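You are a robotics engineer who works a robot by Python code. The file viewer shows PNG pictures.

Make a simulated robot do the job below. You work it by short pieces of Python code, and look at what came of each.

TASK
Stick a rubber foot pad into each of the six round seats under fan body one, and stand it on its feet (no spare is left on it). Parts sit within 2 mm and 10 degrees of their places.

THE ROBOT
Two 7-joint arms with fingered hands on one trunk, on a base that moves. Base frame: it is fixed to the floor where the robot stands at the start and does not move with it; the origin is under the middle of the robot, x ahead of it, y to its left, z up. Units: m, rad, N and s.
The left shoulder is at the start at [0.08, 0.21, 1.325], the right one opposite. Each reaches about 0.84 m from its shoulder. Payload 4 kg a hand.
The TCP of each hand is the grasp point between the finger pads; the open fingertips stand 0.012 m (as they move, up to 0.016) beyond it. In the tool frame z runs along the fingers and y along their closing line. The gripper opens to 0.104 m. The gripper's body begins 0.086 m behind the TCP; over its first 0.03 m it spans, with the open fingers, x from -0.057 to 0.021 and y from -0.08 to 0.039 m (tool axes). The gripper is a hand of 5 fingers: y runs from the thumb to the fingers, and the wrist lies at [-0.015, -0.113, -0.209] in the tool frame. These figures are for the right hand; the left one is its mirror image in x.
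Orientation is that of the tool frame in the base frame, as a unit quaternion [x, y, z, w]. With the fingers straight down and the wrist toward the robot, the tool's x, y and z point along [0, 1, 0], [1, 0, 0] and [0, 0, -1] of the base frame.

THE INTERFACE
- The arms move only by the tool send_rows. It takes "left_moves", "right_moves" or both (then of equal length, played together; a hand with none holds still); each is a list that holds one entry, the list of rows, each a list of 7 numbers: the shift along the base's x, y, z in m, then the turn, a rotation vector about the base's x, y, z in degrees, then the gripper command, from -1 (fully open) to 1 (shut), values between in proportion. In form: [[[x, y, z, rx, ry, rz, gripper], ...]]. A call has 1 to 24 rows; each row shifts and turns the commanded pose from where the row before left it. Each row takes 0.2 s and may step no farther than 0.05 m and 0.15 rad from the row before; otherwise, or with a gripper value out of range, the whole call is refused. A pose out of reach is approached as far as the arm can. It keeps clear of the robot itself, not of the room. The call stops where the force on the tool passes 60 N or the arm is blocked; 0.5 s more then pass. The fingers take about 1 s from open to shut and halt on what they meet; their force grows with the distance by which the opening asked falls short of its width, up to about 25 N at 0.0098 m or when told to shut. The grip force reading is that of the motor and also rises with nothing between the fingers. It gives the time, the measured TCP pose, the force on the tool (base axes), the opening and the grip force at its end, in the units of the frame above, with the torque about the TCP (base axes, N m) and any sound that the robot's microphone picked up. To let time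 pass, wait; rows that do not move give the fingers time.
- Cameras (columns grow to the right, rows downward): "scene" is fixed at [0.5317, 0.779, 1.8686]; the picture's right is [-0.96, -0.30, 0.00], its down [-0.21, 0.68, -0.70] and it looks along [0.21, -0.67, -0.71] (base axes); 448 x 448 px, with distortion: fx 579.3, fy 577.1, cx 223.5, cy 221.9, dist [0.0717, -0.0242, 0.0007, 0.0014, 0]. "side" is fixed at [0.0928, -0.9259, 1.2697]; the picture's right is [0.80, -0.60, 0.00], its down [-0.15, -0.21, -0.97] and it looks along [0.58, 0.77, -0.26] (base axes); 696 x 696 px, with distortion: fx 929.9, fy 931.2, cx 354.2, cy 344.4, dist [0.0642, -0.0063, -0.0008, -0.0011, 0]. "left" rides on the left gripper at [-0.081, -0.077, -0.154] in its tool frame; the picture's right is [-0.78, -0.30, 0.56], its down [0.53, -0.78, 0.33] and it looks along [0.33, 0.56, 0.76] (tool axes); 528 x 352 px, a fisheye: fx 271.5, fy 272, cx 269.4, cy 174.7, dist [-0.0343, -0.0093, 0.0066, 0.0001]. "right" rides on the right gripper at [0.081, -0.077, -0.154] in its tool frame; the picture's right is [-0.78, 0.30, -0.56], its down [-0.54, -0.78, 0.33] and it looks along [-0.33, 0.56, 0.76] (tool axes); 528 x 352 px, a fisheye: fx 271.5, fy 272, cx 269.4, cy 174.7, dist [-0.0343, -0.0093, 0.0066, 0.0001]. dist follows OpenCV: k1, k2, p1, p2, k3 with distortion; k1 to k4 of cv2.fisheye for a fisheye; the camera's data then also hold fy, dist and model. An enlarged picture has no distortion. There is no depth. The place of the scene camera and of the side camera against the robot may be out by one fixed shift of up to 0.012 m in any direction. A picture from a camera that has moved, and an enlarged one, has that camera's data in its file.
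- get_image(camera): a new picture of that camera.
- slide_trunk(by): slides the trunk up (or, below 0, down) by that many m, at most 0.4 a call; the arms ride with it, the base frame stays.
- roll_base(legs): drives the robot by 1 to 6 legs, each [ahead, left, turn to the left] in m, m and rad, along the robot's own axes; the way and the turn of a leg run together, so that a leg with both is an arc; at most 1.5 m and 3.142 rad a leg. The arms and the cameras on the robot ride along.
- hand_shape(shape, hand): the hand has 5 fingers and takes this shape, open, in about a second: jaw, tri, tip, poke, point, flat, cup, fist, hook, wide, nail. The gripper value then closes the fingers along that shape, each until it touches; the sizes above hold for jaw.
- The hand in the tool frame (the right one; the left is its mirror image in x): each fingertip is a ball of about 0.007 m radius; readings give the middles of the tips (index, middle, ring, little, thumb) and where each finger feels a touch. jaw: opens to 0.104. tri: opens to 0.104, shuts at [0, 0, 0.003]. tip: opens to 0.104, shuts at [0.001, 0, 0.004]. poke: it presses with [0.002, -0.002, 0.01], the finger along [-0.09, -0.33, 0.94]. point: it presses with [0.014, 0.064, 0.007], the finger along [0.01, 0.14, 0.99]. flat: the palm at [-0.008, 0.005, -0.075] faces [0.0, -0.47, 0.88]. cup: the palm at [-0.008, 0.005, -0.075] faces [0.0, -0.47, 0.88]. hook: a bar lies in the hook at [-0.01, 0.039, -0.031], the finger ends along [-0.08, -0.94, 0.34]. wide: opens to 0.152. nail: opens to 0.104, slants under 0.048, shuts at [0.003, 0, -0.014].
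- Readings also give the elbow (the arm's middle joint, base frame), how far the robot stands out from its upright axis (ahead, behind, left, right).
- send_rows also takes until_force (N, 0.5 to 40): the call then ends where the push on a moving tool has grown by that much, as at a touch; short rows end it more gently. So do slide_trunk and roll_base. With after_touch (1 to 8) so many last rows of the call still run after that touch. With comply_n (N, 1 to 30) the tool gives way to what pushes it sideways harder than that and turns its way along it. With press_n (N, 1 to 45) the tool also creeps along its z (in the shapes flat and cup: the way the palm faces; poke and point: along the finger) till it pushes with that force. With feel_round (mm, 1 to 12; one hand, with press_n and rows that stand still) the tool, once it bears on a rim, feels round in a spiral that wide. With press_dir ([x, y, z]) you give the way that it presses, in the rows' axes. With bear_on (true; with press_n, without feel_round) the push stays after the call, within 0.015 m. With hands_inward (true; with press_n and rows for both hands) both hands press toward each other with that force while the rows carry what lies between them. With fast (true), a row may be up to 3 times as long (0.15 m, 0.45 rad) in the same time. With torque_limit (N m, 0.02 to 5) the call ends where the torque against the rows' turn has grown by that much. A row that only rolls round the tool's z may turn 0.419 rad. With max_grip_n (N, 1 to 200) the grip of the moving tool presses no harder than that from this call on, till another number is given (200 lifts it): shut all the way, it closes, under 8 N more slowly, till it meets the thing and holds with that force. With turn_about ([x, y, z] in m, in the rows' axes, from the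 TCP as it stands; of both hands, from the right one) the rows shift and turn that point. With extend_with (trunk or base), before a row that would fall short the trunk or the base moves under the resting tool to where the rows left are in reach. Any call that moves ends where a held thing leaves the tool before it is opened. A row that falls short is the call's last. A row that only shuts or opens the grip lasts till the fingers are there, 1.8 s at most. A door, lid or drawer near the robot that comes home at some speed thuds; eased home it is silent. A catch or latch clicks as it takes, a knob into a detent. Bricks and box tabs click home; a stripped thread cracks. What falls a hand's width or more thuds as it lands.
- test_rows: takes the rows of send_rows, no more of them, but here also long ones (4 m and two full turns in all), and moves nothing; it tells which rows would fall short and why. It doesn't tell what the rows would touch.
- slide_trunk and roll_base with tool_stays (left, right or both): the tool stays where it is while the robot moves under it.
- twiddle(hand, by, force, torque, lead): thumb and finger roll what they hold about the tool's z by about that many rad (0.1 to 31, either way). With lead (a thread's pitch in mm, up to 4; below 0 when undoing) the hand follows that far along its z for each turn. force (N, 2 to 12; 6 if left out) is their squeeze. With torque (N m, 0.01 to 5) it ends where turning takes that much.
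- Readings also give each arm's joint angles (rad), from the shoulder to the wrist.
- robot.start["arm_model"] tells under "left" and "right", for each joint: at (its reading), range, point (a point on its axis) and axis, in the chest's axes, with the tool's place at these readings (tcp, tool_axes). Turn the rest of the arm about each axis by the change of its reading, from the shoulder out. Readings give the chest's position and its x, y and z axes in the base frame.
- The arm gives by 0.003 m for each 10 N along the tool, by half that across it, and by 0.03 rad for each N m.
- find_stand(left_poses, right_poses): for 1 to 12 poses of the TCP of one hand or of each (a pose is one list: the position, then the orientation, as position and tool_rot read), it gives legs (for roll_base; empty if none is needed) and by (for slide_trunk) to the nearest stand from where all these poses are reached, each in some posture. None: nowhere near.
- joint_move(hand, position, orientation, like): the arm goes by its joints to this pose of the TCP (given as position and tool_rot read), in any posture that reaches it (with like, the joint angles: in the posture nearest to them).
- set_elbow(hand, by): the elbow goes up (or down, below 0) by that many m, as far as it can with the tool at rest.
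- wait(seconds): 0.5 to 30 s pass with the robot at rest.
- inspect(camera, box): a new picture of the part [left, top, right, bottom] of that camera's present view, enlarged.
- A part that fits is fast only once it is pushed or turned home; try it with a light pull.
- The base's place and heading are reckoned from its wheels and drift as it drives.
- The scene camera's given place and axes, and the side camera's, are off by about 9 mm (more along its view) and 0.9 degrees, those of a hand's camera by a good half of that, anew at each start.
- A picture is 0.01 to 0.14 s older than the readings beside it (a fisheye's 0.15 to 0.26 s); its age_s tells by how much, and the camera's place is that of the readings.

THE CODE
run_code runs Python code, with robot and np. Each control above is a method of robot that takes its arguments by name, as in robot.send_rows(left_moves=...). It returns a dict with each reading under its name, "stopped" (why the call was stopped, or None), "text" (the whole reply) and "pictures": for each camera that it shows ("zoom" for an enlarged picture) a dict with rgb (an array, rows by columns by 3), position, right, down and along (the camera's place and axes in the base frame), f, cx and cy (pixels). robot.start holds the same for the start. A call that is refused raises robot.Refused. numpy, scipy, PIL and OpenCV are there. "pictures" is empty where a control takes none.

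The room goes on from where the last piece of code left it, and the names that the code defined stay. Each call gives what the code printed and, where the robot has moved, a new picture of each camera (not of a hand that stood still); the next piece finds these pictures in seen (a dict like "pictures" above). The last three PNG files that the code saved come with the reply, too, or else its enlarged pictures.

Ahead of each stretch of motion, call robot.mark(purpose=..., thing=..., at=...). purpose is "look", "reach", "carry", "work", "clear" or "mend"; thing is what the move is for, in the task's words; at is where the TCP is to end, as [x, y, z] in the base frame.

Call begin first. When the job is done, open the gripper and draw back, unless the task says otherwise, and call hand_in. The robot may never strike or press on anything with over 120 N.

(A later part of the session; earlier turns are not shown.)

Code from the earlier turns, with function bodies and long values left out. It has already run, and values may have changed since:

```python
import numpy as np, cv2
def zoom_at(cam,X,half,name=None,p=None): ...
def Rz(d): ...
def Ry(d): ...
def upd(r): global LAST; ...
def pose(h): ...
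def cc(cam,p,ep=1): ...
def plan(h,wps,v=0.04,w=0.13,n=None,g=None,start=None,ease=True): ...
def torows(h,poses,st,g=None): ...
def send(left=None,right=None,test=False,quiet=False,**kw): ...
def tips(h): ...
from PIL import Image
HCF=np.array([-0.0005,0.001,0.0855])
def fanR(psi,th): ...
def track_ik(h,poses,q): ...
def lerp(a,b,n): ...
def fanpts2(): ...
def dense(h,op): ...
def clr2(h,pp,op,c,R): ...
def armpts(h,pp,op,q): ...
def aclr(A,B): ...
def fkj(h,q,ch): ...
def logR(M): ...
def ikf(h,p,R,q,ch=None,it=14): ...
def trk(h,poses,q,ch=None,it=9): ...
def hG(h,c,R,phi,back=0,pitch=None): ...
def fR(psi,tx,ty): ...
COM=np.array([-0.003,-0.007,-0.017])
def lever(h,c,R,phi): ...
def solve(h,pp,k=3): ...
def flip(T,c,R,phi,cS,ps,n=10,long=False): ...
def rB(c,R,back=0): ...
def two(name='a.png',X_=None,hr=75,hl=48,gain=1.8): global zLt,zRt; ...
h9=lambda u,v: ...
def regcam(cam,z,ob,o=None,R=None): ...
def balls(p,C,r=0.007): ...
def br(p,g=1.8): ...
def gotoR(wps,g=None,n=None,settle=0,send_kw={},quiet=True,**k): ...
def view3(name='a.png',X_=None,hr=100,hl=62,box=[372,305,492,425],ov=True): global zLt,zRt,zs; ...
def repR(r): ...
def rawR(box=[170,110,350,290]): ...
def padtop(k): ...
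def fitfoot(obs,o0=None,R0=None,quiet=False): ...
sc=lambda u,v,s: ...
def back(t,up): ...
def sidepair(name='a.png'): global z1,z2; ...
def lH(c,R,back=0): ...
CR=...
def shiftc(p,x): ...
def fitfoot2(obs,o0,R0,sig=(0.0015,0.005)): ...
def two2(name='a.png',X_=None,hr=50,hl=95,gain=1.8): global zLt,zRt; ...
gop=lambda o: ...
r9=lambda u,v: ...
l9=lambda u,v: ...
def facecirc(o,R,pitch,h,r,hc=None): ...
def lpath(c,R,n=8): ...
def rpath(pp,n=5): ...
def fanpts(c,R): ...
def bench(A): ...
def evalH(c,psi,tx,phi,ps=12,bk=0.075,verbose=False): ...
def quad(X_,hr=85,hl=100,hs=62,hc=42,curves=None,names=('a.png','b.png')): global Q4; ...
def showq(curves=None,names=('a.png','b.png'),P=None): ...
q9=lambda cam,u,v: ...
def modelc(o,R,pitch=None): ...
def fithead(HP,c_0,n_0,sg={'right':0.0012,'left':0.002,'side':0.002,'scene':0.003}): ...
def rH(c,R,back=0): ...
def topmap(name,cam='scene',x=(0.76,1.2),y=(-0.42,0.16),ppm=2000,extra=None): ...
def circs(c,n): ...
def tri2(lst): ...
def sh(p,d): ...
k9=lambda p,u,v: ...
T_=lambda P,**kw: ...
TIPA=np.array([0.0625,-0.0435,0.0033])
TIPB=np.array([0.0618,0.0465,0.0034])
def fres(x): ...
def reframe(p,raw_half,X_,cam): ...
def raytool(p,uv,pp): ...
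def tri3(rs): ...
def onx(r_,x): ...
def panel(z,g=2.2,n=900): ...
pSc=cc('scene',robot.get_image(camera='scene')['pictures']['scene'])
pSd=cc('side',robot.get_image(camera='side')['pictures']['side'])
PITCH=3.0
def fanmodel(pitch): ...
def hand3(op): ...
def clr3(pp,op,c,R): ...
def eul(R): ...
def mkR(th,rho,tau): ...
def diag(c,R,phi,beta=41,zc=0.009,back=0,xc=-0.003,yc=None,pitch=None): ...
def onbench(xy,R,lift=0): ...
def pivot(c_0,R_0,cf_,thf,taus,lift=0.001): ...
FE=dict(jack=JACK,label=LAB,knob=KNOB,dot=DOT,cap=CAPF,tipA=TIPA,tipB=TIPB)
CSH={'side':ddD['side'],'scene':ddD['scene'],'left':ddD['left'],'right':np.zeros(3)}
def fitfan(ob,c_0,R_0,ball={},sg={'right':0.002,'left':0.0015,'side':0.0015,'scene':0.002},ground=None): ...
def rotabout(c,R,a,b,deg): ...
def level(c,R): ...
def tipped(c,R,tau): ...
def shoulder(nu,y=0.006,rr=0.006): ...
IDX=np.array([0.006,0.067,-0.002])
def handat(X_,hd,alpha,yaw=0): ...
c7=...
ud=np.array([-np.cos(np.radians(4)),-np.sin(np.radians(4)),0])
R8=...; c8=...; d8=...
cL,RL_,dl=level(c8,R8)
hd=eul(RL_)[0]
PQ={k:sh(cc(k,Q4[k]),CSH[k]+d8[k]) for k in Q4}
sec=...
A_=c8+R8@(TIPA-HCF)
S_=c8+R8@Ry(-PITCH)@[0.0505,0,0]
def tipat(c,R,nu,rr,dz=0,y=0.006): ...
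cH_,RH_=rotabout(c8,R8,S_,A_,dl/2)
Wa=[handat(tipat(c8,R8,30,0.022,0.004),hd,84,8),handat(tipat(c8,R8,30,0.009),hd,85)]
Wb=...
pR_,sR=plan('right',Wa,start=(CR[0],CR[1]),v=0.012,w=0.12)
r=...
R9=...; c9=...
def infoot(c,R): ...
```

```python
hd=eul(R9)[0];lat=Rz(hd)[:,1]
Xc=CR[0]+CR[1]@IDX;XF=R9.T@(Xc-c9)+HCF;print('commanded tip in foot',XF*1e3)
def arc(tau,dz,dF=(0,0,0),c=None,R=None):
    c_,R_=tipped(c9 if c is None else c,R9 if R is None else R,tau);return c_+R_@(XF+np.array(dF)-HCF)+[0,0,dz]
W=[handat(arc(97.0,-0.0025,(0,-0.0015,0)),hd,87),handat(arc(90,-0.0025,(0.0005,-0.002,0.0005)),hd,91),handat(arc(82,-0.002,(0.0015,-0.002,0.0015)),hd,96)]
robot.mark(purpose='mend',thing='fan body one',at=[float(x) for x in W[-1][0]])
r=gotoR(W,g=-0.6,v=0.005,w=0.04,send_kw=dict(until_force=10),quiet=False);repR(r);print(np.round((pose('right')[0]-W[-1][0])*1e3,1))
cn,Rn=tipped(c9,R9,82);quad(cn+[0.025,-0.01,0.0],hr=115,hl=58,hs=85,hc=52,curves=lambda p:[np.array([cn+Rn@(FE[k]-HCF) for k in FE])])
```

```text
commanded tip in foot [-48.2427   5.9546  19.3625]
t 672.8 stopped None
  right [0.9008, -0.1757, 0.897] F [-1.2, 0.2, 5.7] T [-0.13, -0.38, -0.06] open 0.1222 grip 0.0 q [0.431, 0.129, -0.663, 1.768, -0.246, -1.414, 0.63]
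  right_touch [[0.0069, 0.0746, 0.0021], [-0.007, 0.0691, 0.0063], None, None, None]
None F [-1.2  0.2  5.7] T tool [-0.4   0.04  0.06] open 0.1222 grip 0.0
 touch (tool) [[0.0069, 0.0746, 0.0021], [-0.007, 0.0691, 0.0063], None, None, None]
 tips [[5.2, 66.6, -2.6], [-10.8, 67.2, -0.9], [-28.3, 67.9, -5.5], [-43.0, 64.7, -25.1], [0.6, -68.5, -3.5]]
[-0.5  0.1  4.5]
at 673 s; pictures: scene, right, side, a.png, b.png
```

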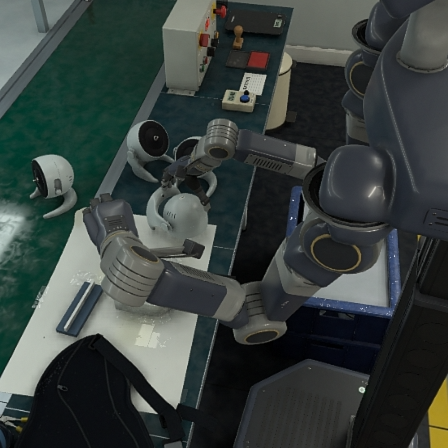

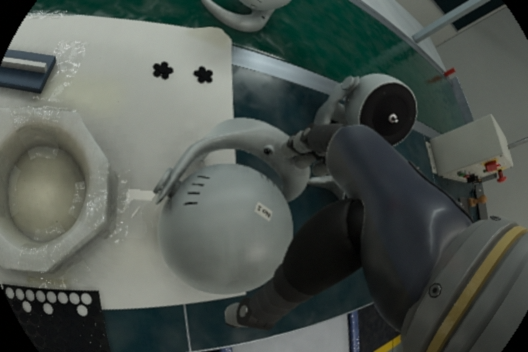

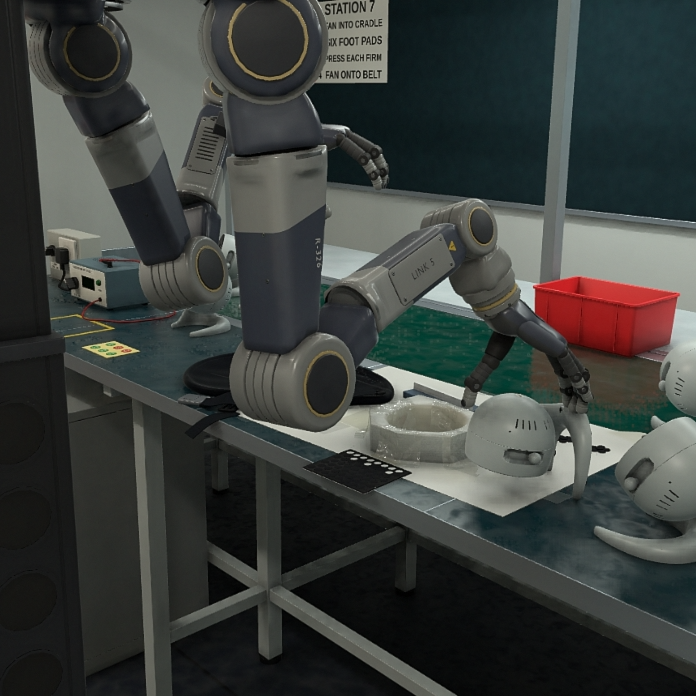

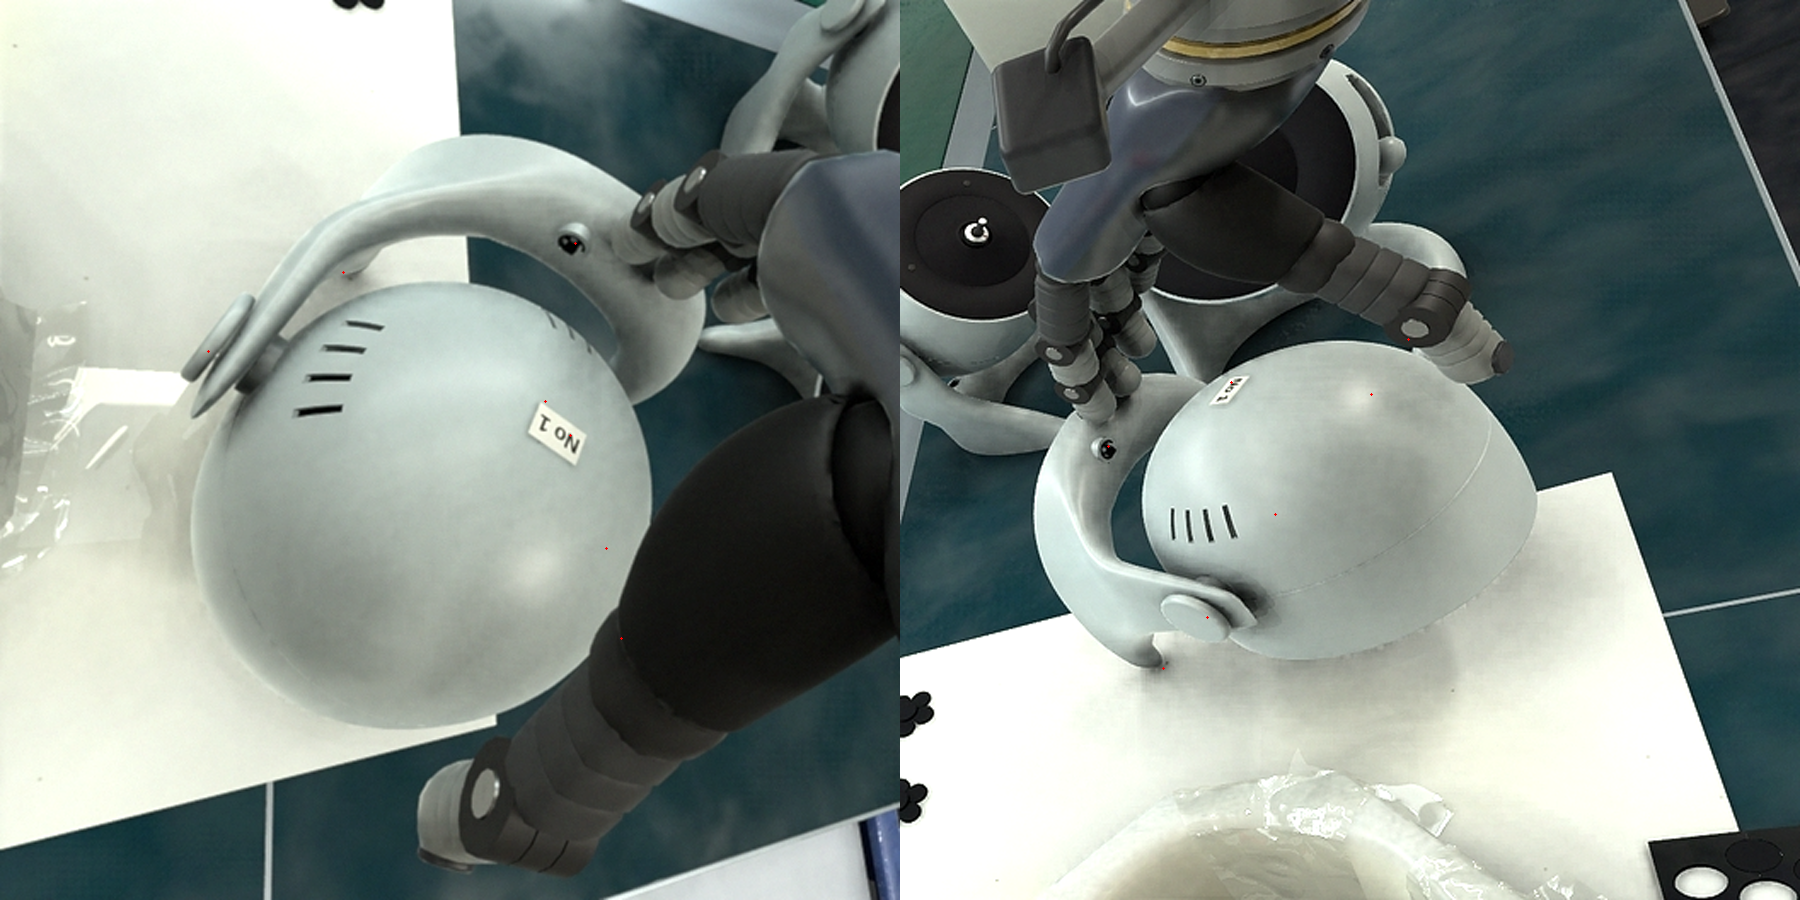

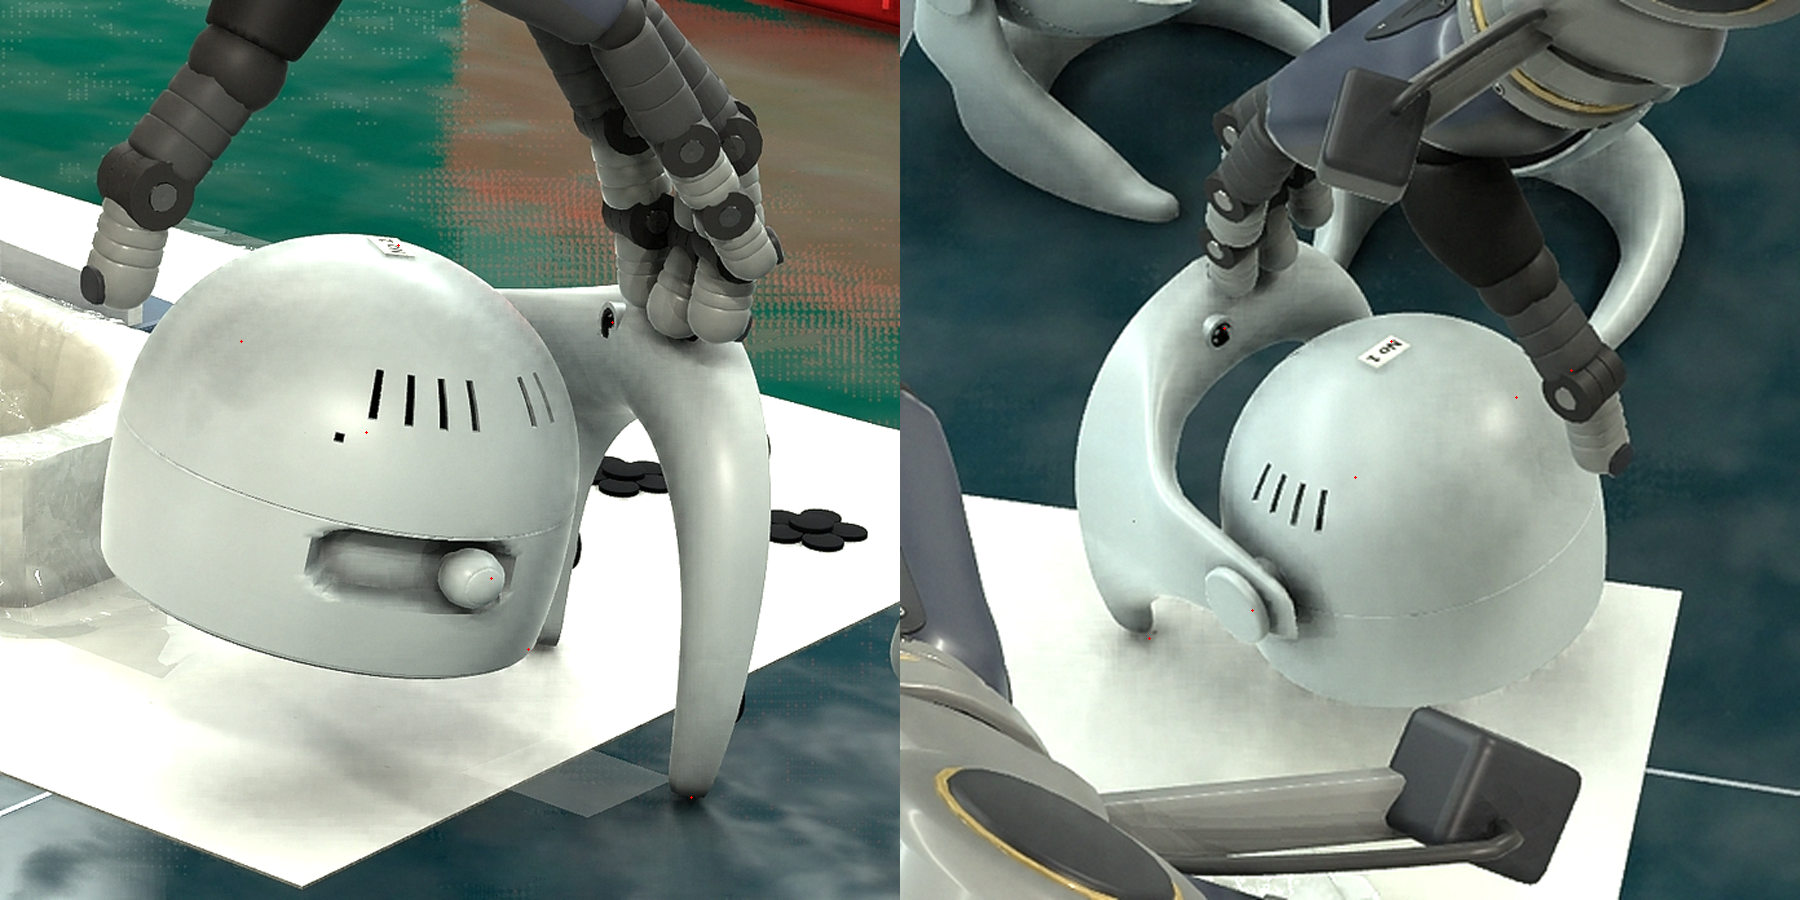

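```python
c10,R10,d10=fitfan({'right':dict(jack=(570,243),label=(557,433),cap=(212,337)),'left':dict(jack=(207,450),label=(329,391),cap=(294,618),tipA=(256,663)),'side':dict(jack=(607,322),label=(392,247),knob=(472,577),dot=(339,437),tipB=(690,795)),'scene':dict(jack=(321,335),label=(484,351),cap=(333,604),tipA=(242,629))},cn,Rn,
 ball={'right':[(300,320),(430,282),(570,328),(650,470)],'left':[(242,490),(275,415),(430,340),(520,365)],'side':[(130,360),(230,268),(350,234),(520,312),(575,440)],'scene':[(321,480),(350,400),(510,313),(610,345)]})
infoot(c10,R10)
th,rho,tau=eul(R10);R10=mkR(th,0,tau);mA=c10+R10@((TIPA+TIPB)/2-HCF);print('pivot',mA);hd=th
def sh_at(tau,nu,rr,y=0.004): c_,R_=tipped(c10,R10,tau);return c_+R_@(shoulder(nu,y,rr)-HCF)
print('cmd tip in foot',np.round((R10.T@(CR[0]+CR[1]@IDX-c10)+HCF)*1e3,1),np.round(shoulder(48,0.004,0.005)*1e3,1))
S2=[(70,48,0.005,105),(56,50,0.0062,115)]
W=[handat(sh_at(t,nu,rr),hd,al) for t,nu,rr,al in S2]
for (t,*_),pp in zip(S2,W): k=clr3(pp,0.122,*tipped(c10,R10,t));print(t,np.round(pp[0],4),{a:(float(b[0]),b[1]) for a,b in k.items() if isinstance(b,tuple)})
pp=handat(sh_at(44,50,0.0068),hd,121)
for t in(44,38,34,30,26): k=clr3(pp,0.122,*tipped(c10,R10,t));print('hand at 44, fan',t,{a:(float(b[0]),b[1]) for a,b in k.items() if isinstance(b,tuple)})
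pR_,sR=plan('right',W,start=(CR[0],CR[1]),v=0.006,w=0.045);send(right=torows('right',pR_,sR,-0.6),test=True)
```

```text
rms 0.85 max 3.3 {'left': [0.7, 0.5, -1.2], 'right': [-0.2, -0.2, 0.6], 'scene': [-1.9, -1.2, 0.0], 'side': [0.2, 0.3, 0.6]}
c [ 0.9034 -0.1622  0.8512] heading/roll/tilt [154.2  -0.8  83. ] tips [ 0.9898 -0.1533  0.7793] [ 0.9506 -0.2344  0.7787]
tips in foot [[-51.6, 5.7, 21.4], [-50.2, 21.6, 20.0], [-55.1, 39.0, 18.8]]
 touch in foot [-47.1   3.7  13.3]
 touch in foot [-43.   17.9  18. ]
pivot [ 0.9697 -0.1948  0.779 ]
cmd tip in foot [-45.1   5.   19.9] [-45.    4.   22.4]
70 [ 0.9241 -0.1822  0.9016] {'index': (-3.9, 'foot'), 'middle': (-1.0, 'foot'), 'ring': (7.2, 'foot'), 'little': (32.4, 'foot'), 'thumb': (17.7, 'head'), 'thenar': (23.6, 'head'), 'body': (41.6, 'head')}
56 [ 0.9493 -0.1944  0.906 ] {'index': (-2.8, 'foot'), 'middle': (-0.0, 'foot'), 'ring': (8.0, 'foot'), 'little': (33.2, 'foot'), 'thumb': (14.7, 'head'), 'thenar': (19.8, 'head'), 'body': (37.2, 'head')}
hand at 44, fan 44 {'index': (-2.3, 'foot'), 'middle': (0.7, 'foot'), 'ring': (8.7, 'foot'), 'little': (34.0, 'foot'), 'thumb': (9.3, 'head'), 'thenar': (13.3, 'head'), 'body': (29.9, 'head')}
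hand at 44, fan 38 {'index': (0.6, 'head'), 'middle': (4.9, 'head'), 'ring': (12.7, 'head'), 'little': (28.9, 'head'), 'thumb': (15.4, 'head'), 'thenar': (16.8, 'head'), 'body': (27.1, 'head')}
hand at 44, fan 34 {'index': (-6.6, 'head'), 'middle': (-1.9, 'head'), 'ring': (6.6, 'head'), 'little': (23.1, 'head'), 'thumb': (19.5, 'rim'), 'thenar': (19.6, 'head'), 'body': (26.5, 'head')}
hand at 44, fan 30 {'index': (-13.7, 'head'), 'middle': (-8.6, 'head'), 'ring': (0.7, 'head'), 'little': (17.6, 'head'), 'thumb': (22.7, 'rim'), 'thenar': (22.9, 'head'), 'body': (27.0, 'head')}
hand at 44, fan 26 {'index': (-20.6, 'head'), 'middle': (-15.0, 'head'), 'ring': (-4.8, 'head'), 'little': (12.6, 'head'), 'thumb': (26.9, 'rim'), 'thenar': (26.3, 'head'), 'body': (28.4, 'head')}
every row is in reach
right fingertips at the last pose, as now bent (base frame): [[1.008, -0.216, 0.881], [1.0, -0.232, 0.88], [0.995, -0.248, 0.883], [0.993, -0.264, 0.902], [0.895, -0.169, 0.938]]
at 673 s; pictures: scene, side
```

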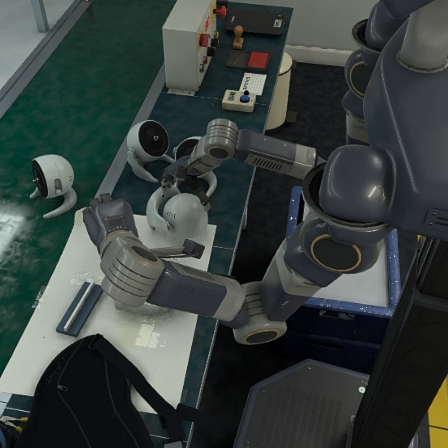

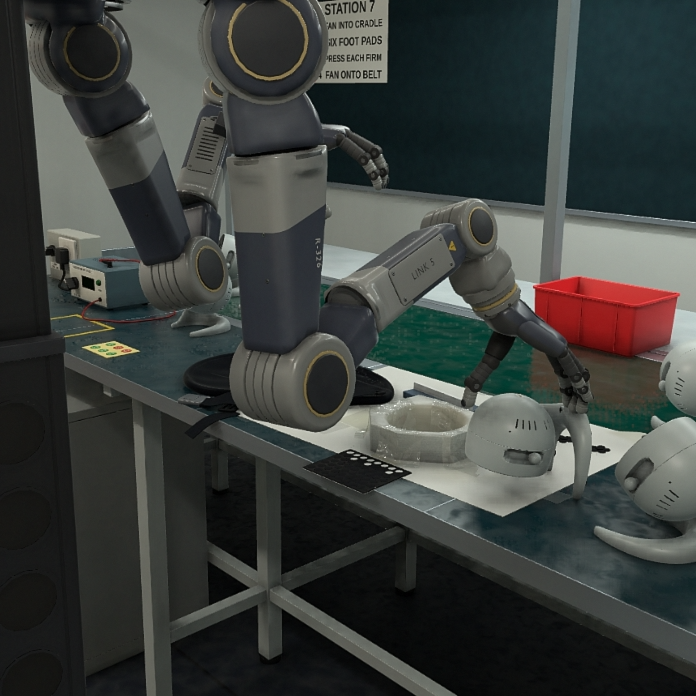

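```python
robot.mark(purpose='mend',thing='fan body one',at=[float(x) for x in W[-1][0]])
r=gotoR(W,g=-0.6,v=0.006,w=0.045,send_kw=dict(until_force=8),quiet=False);repR(r);print(np.round((pose('right')[0]-W[-1][0])*1e3,1))
cn,Rn=tipped(c10,R10,56);quad(cn+[0.02,-0.01,-0.015],hr=115,hl=60,hs=88,hc=54,curves=lambda p:[np.array([cn+Rn@(FE[k]-HCF) for k in FE])])
```

```text
t 675.6 stopped None
  right [0.9503, -0.1967, 0.9075] F [0.0, -1.3, 3.2] T [-0.08, -0.2, -0.01] open 0.122 grip 0.0 q [0.368, 0.557, -0.567, 1.384, 0.164, -1.674, 0.635]
  right_touch [None, [-0.0079, 0.0731, 0.0064], None, None, None]
None F [ 0.  -1.3  3.2] T tool [-0.21  0.02  0.  ] open 0.122 grip 0.0
 touch (tool) [None, [-0.0079, 0.0731, 0.0064], None, None, None]
 tips [[5.2, 66.6, -2.6], [-11.2, 69.2, -1.5], [-28.3, 67.9, -5.5], [-43.0, 64.7, -25.1], [0.6, -68.5, -3.5]]
[ 1.  -2.3  1.5]
at 676 s; pictures: scene, right, side, a.png, b.png
```

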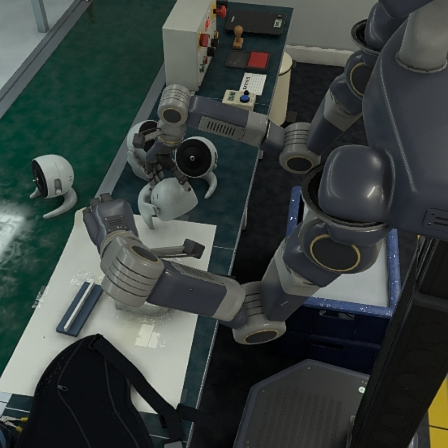

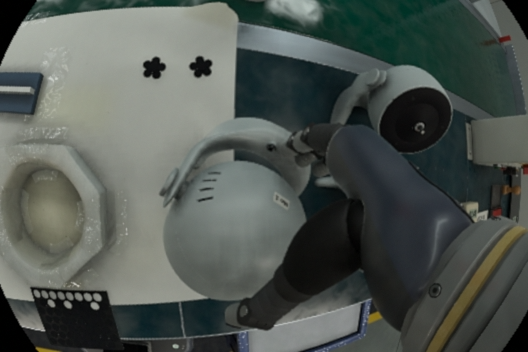

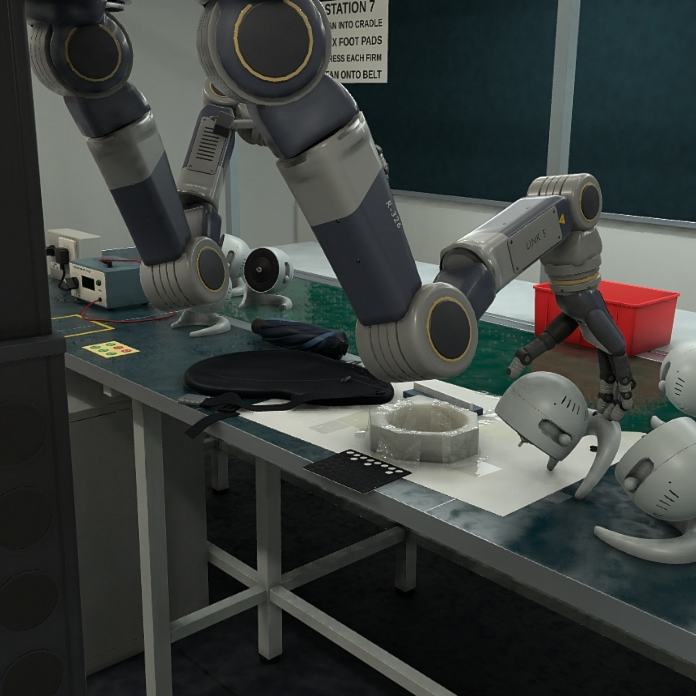

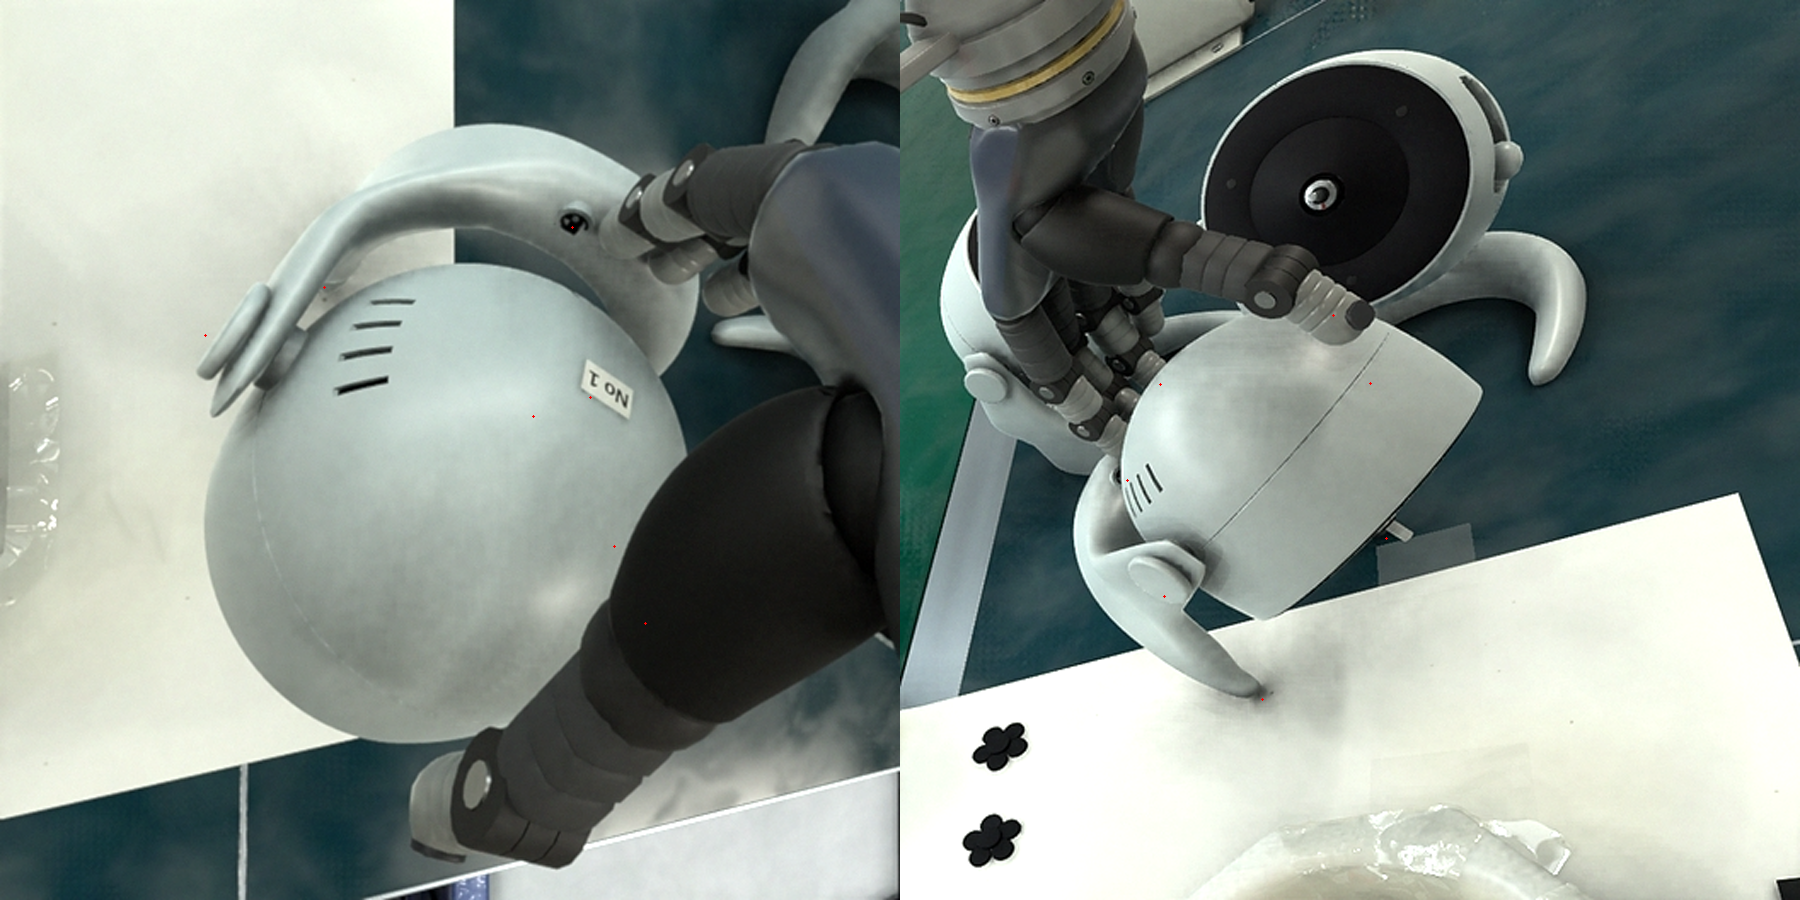

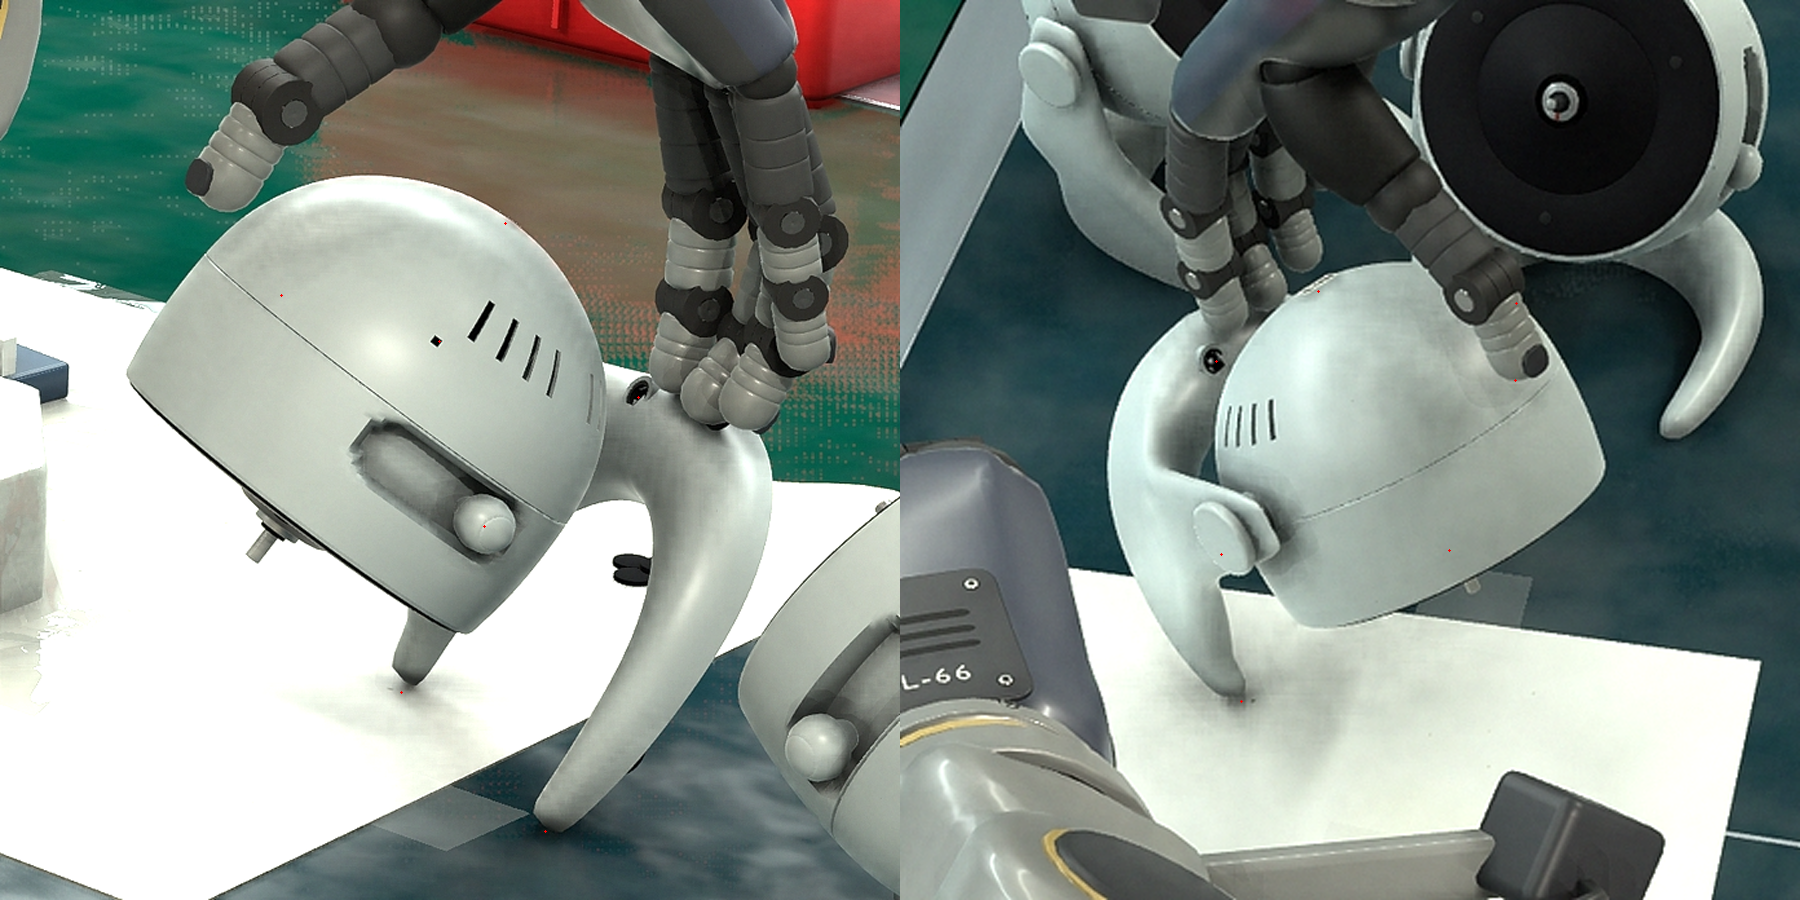

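```python
c11,R11,d11=fitfan({'right':dict(jack=(573,223),label=(607,389),cap=(228,332)),'left':dict(cap=(255,582),tipA=(355,692)),'side':dict(jack=(638,393),knob=(484,523),dot=(436,341),tipA=(408,680),tipB=(552,827)),'scene':dict(jack=(313,361),label=(420,283),cap=(321,538),tipA=(335,693))},cn,Rn,
 ball={'right':[(340,305),(470,263),(600,308),(685,440)],'left':[(222,470),(250,380),(320,322)],'side':[(260,205),(380,175),(510,225),(600,370)],'scene':[(315,430),(350,335),(500,262)]})
infoot(c11,R11);print('COM',c11+R11@COM,'mean force');
r=upd(robot.wait(seconds=0.5));repR(r)
zz=zoom_at('side',c11+R11@(TIPA-HCF),20,None,pSd);z2=zoom_at('scene',c11+R11@(TIPA-HCF),14,None,pSc)
Image.fromarray(np.hstack([panel(zz,1.2),panel(z2,1.2)])).save('a.png')
```

```text
rms 0.69 max 3.3 {'left': [0.3, -0.2, 0.4], 'right': [1.8, -1.1, -1.0], 'scene': [-1.7, -0.5, -0.3], 'side': [-0.3, 1.2, 0.3]}
c [ 0.9402 -0.1817  0.8783] heading/roll/tilt [154.2  -0.7  56.2] tips [ 0.9901 -0.155   0.7808] [ 0.9511 -0.2362  0.7803]
tips in foot [[-47.0, 5.0, 23.4], [-46.5, 21.4, 20.8], [-50.4, 38.5, 22.9]]
 touch in foot [-39.3  18.2  15.7]
COM [ 0.9575 -0.1822  0.8715] mean force
None F [-0.1 -0.2  1.5] T tool [-0.04 -0.03 -0.01] open 0.122 grip 0.0
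 touch (tool) [None, [-0.0074, 0.0703, 0.0062], None, None, None]
 tips [[5.2, 66.6, -2.6], [-11.1, 66.5, -0.9], [-28.3, 67.9, -5.5], [-43.0, 64.7, -25.1], [0.6, -68.5, -3.5]]
at 676 s; pictures: scene, side, a.png
```

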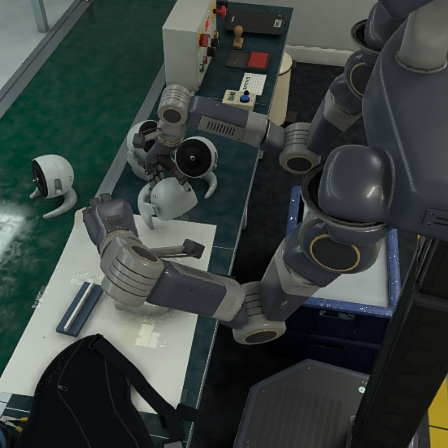

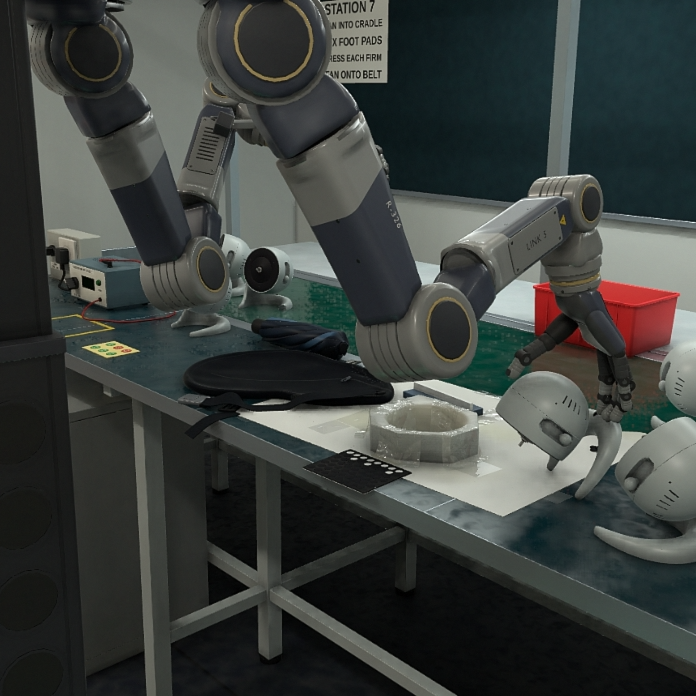

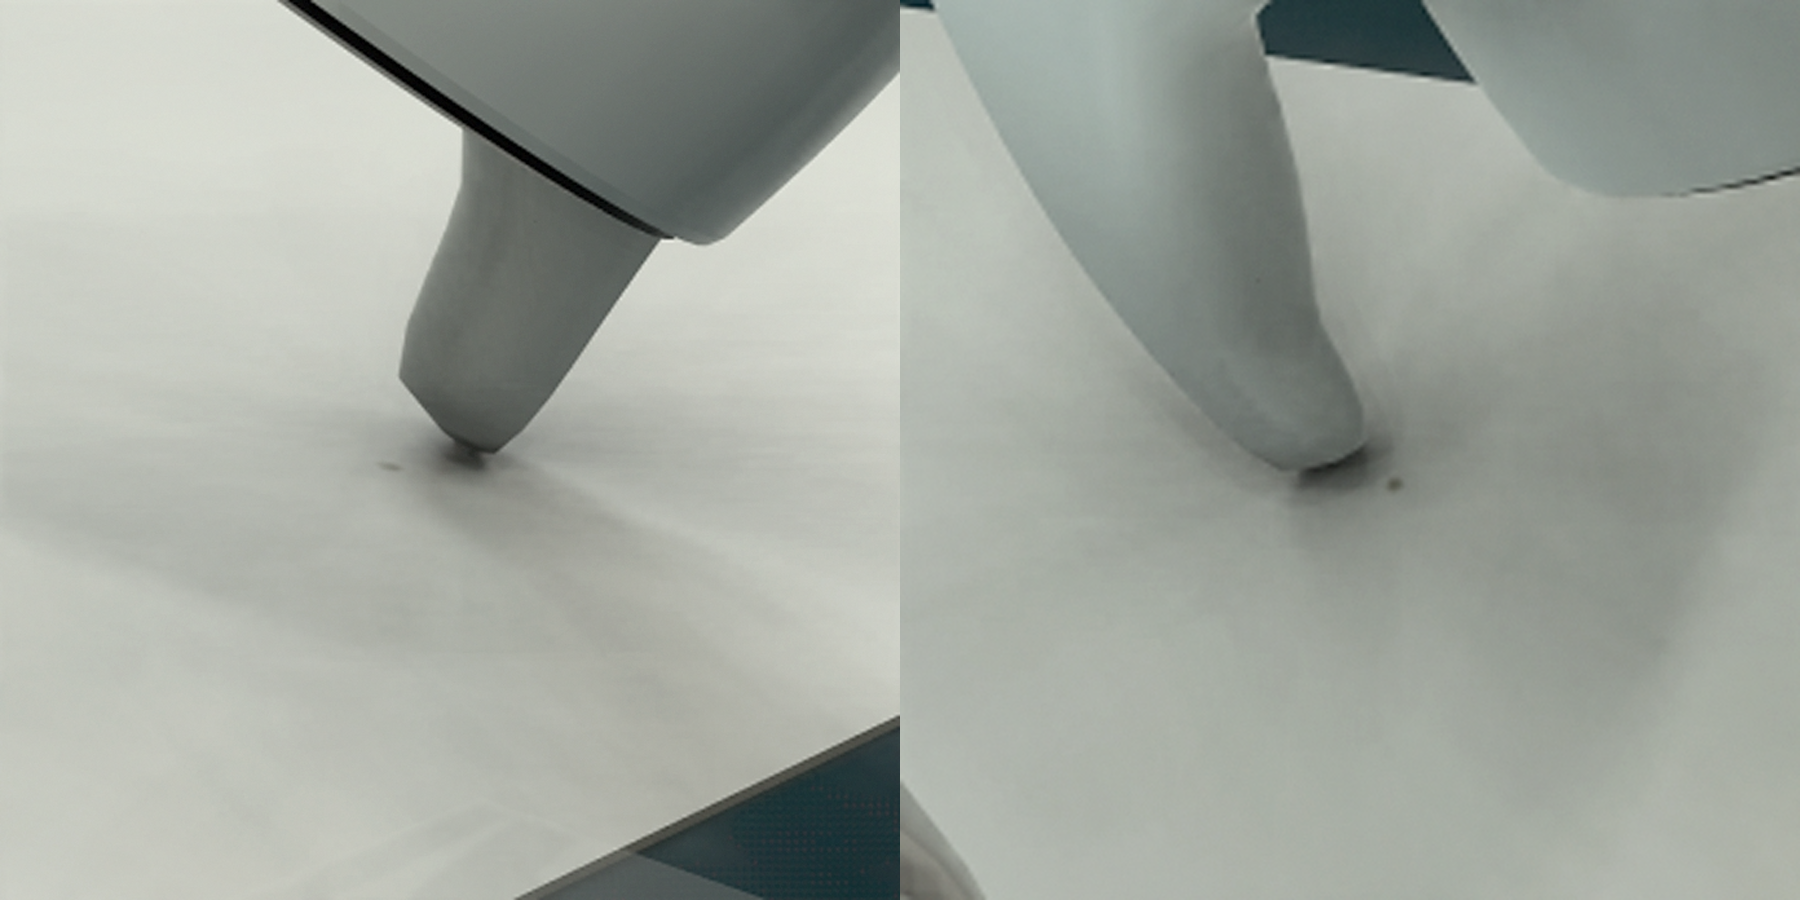

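```python
th,rho,tau=eul(R11);R11=mkR(th,0,tau);hd=th;c11=c11+[0,0,0.0]
def sh_at(tau,nu,rr,y=0.004): c_,R_=tipped(c11,R11,tau);return c_+R_@(shoulder(nu,y,rr)-HCF)
print('cmd tip in foot',np.round((R11.T@(CR[0]+CR[1]@IDX-c11)+HCF)*1e3,1),np.round(shoulder(50,0.004,0.0055)*1e3,1))
W=[handat(sh_at(48,50,0.0055),hd,120),handat(sh_at(40,50,0.006),hd,122)]
robot.mark(purpose='mend',thing='fan body one',at=[float(x) for x in W[-1][0]])
r=gotoR(W,g=-0.6,v=0.004,w=0.03,settle=2,quiet=False);repR(r);print(np.round((pose('right')[0]-W[-1][0])*1e3,1),r.get('heard'))
cn,Rn=tipped(c11,R11,32);quad(cn+[0.01,-0.005,-0.02],hr=115,hl=60,hs=88,hc=54,curves=lambda p:[np.array([cn+Rn@(FE[k]-HCF) for k in FE])])
```

```text
cmd tip in foot [-43.3   2.4  23.5] [-44.7   4.   23.4]
t 678.8 stopped None
  right [0.9769, -0.21, 0.9015] F [0.6, -0.4, 0.2] T [-0.03, -0.01, 0.02] open 0.123 grip 0.1 q [0.325, 0.717, -0.506, 1.1, 0.279, -1.66, 0.574]
  right_touch [[0.0059, 0.062, -0.0021], None, None, None, None]
None F [ 0.4  0.1 -0.4] T tool [-0.02 -0.03 -0.01] open 0.123 grip 0.1
 touch (tool) [[0.0059, 0.062, -0.0021], None, None, None, None]
 tips [[5.7, 68.2, -2.7], [-11.3, 68.2, -0.8], [-28.3, 67.9, -5.5], [-43.0, 64.7, -25.1], [0.6, -68.5, -3.5]]
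[ 0.5 -0.8  2.6] None
at 679 s; pictures: scene, right, side, a.png, b.png
```

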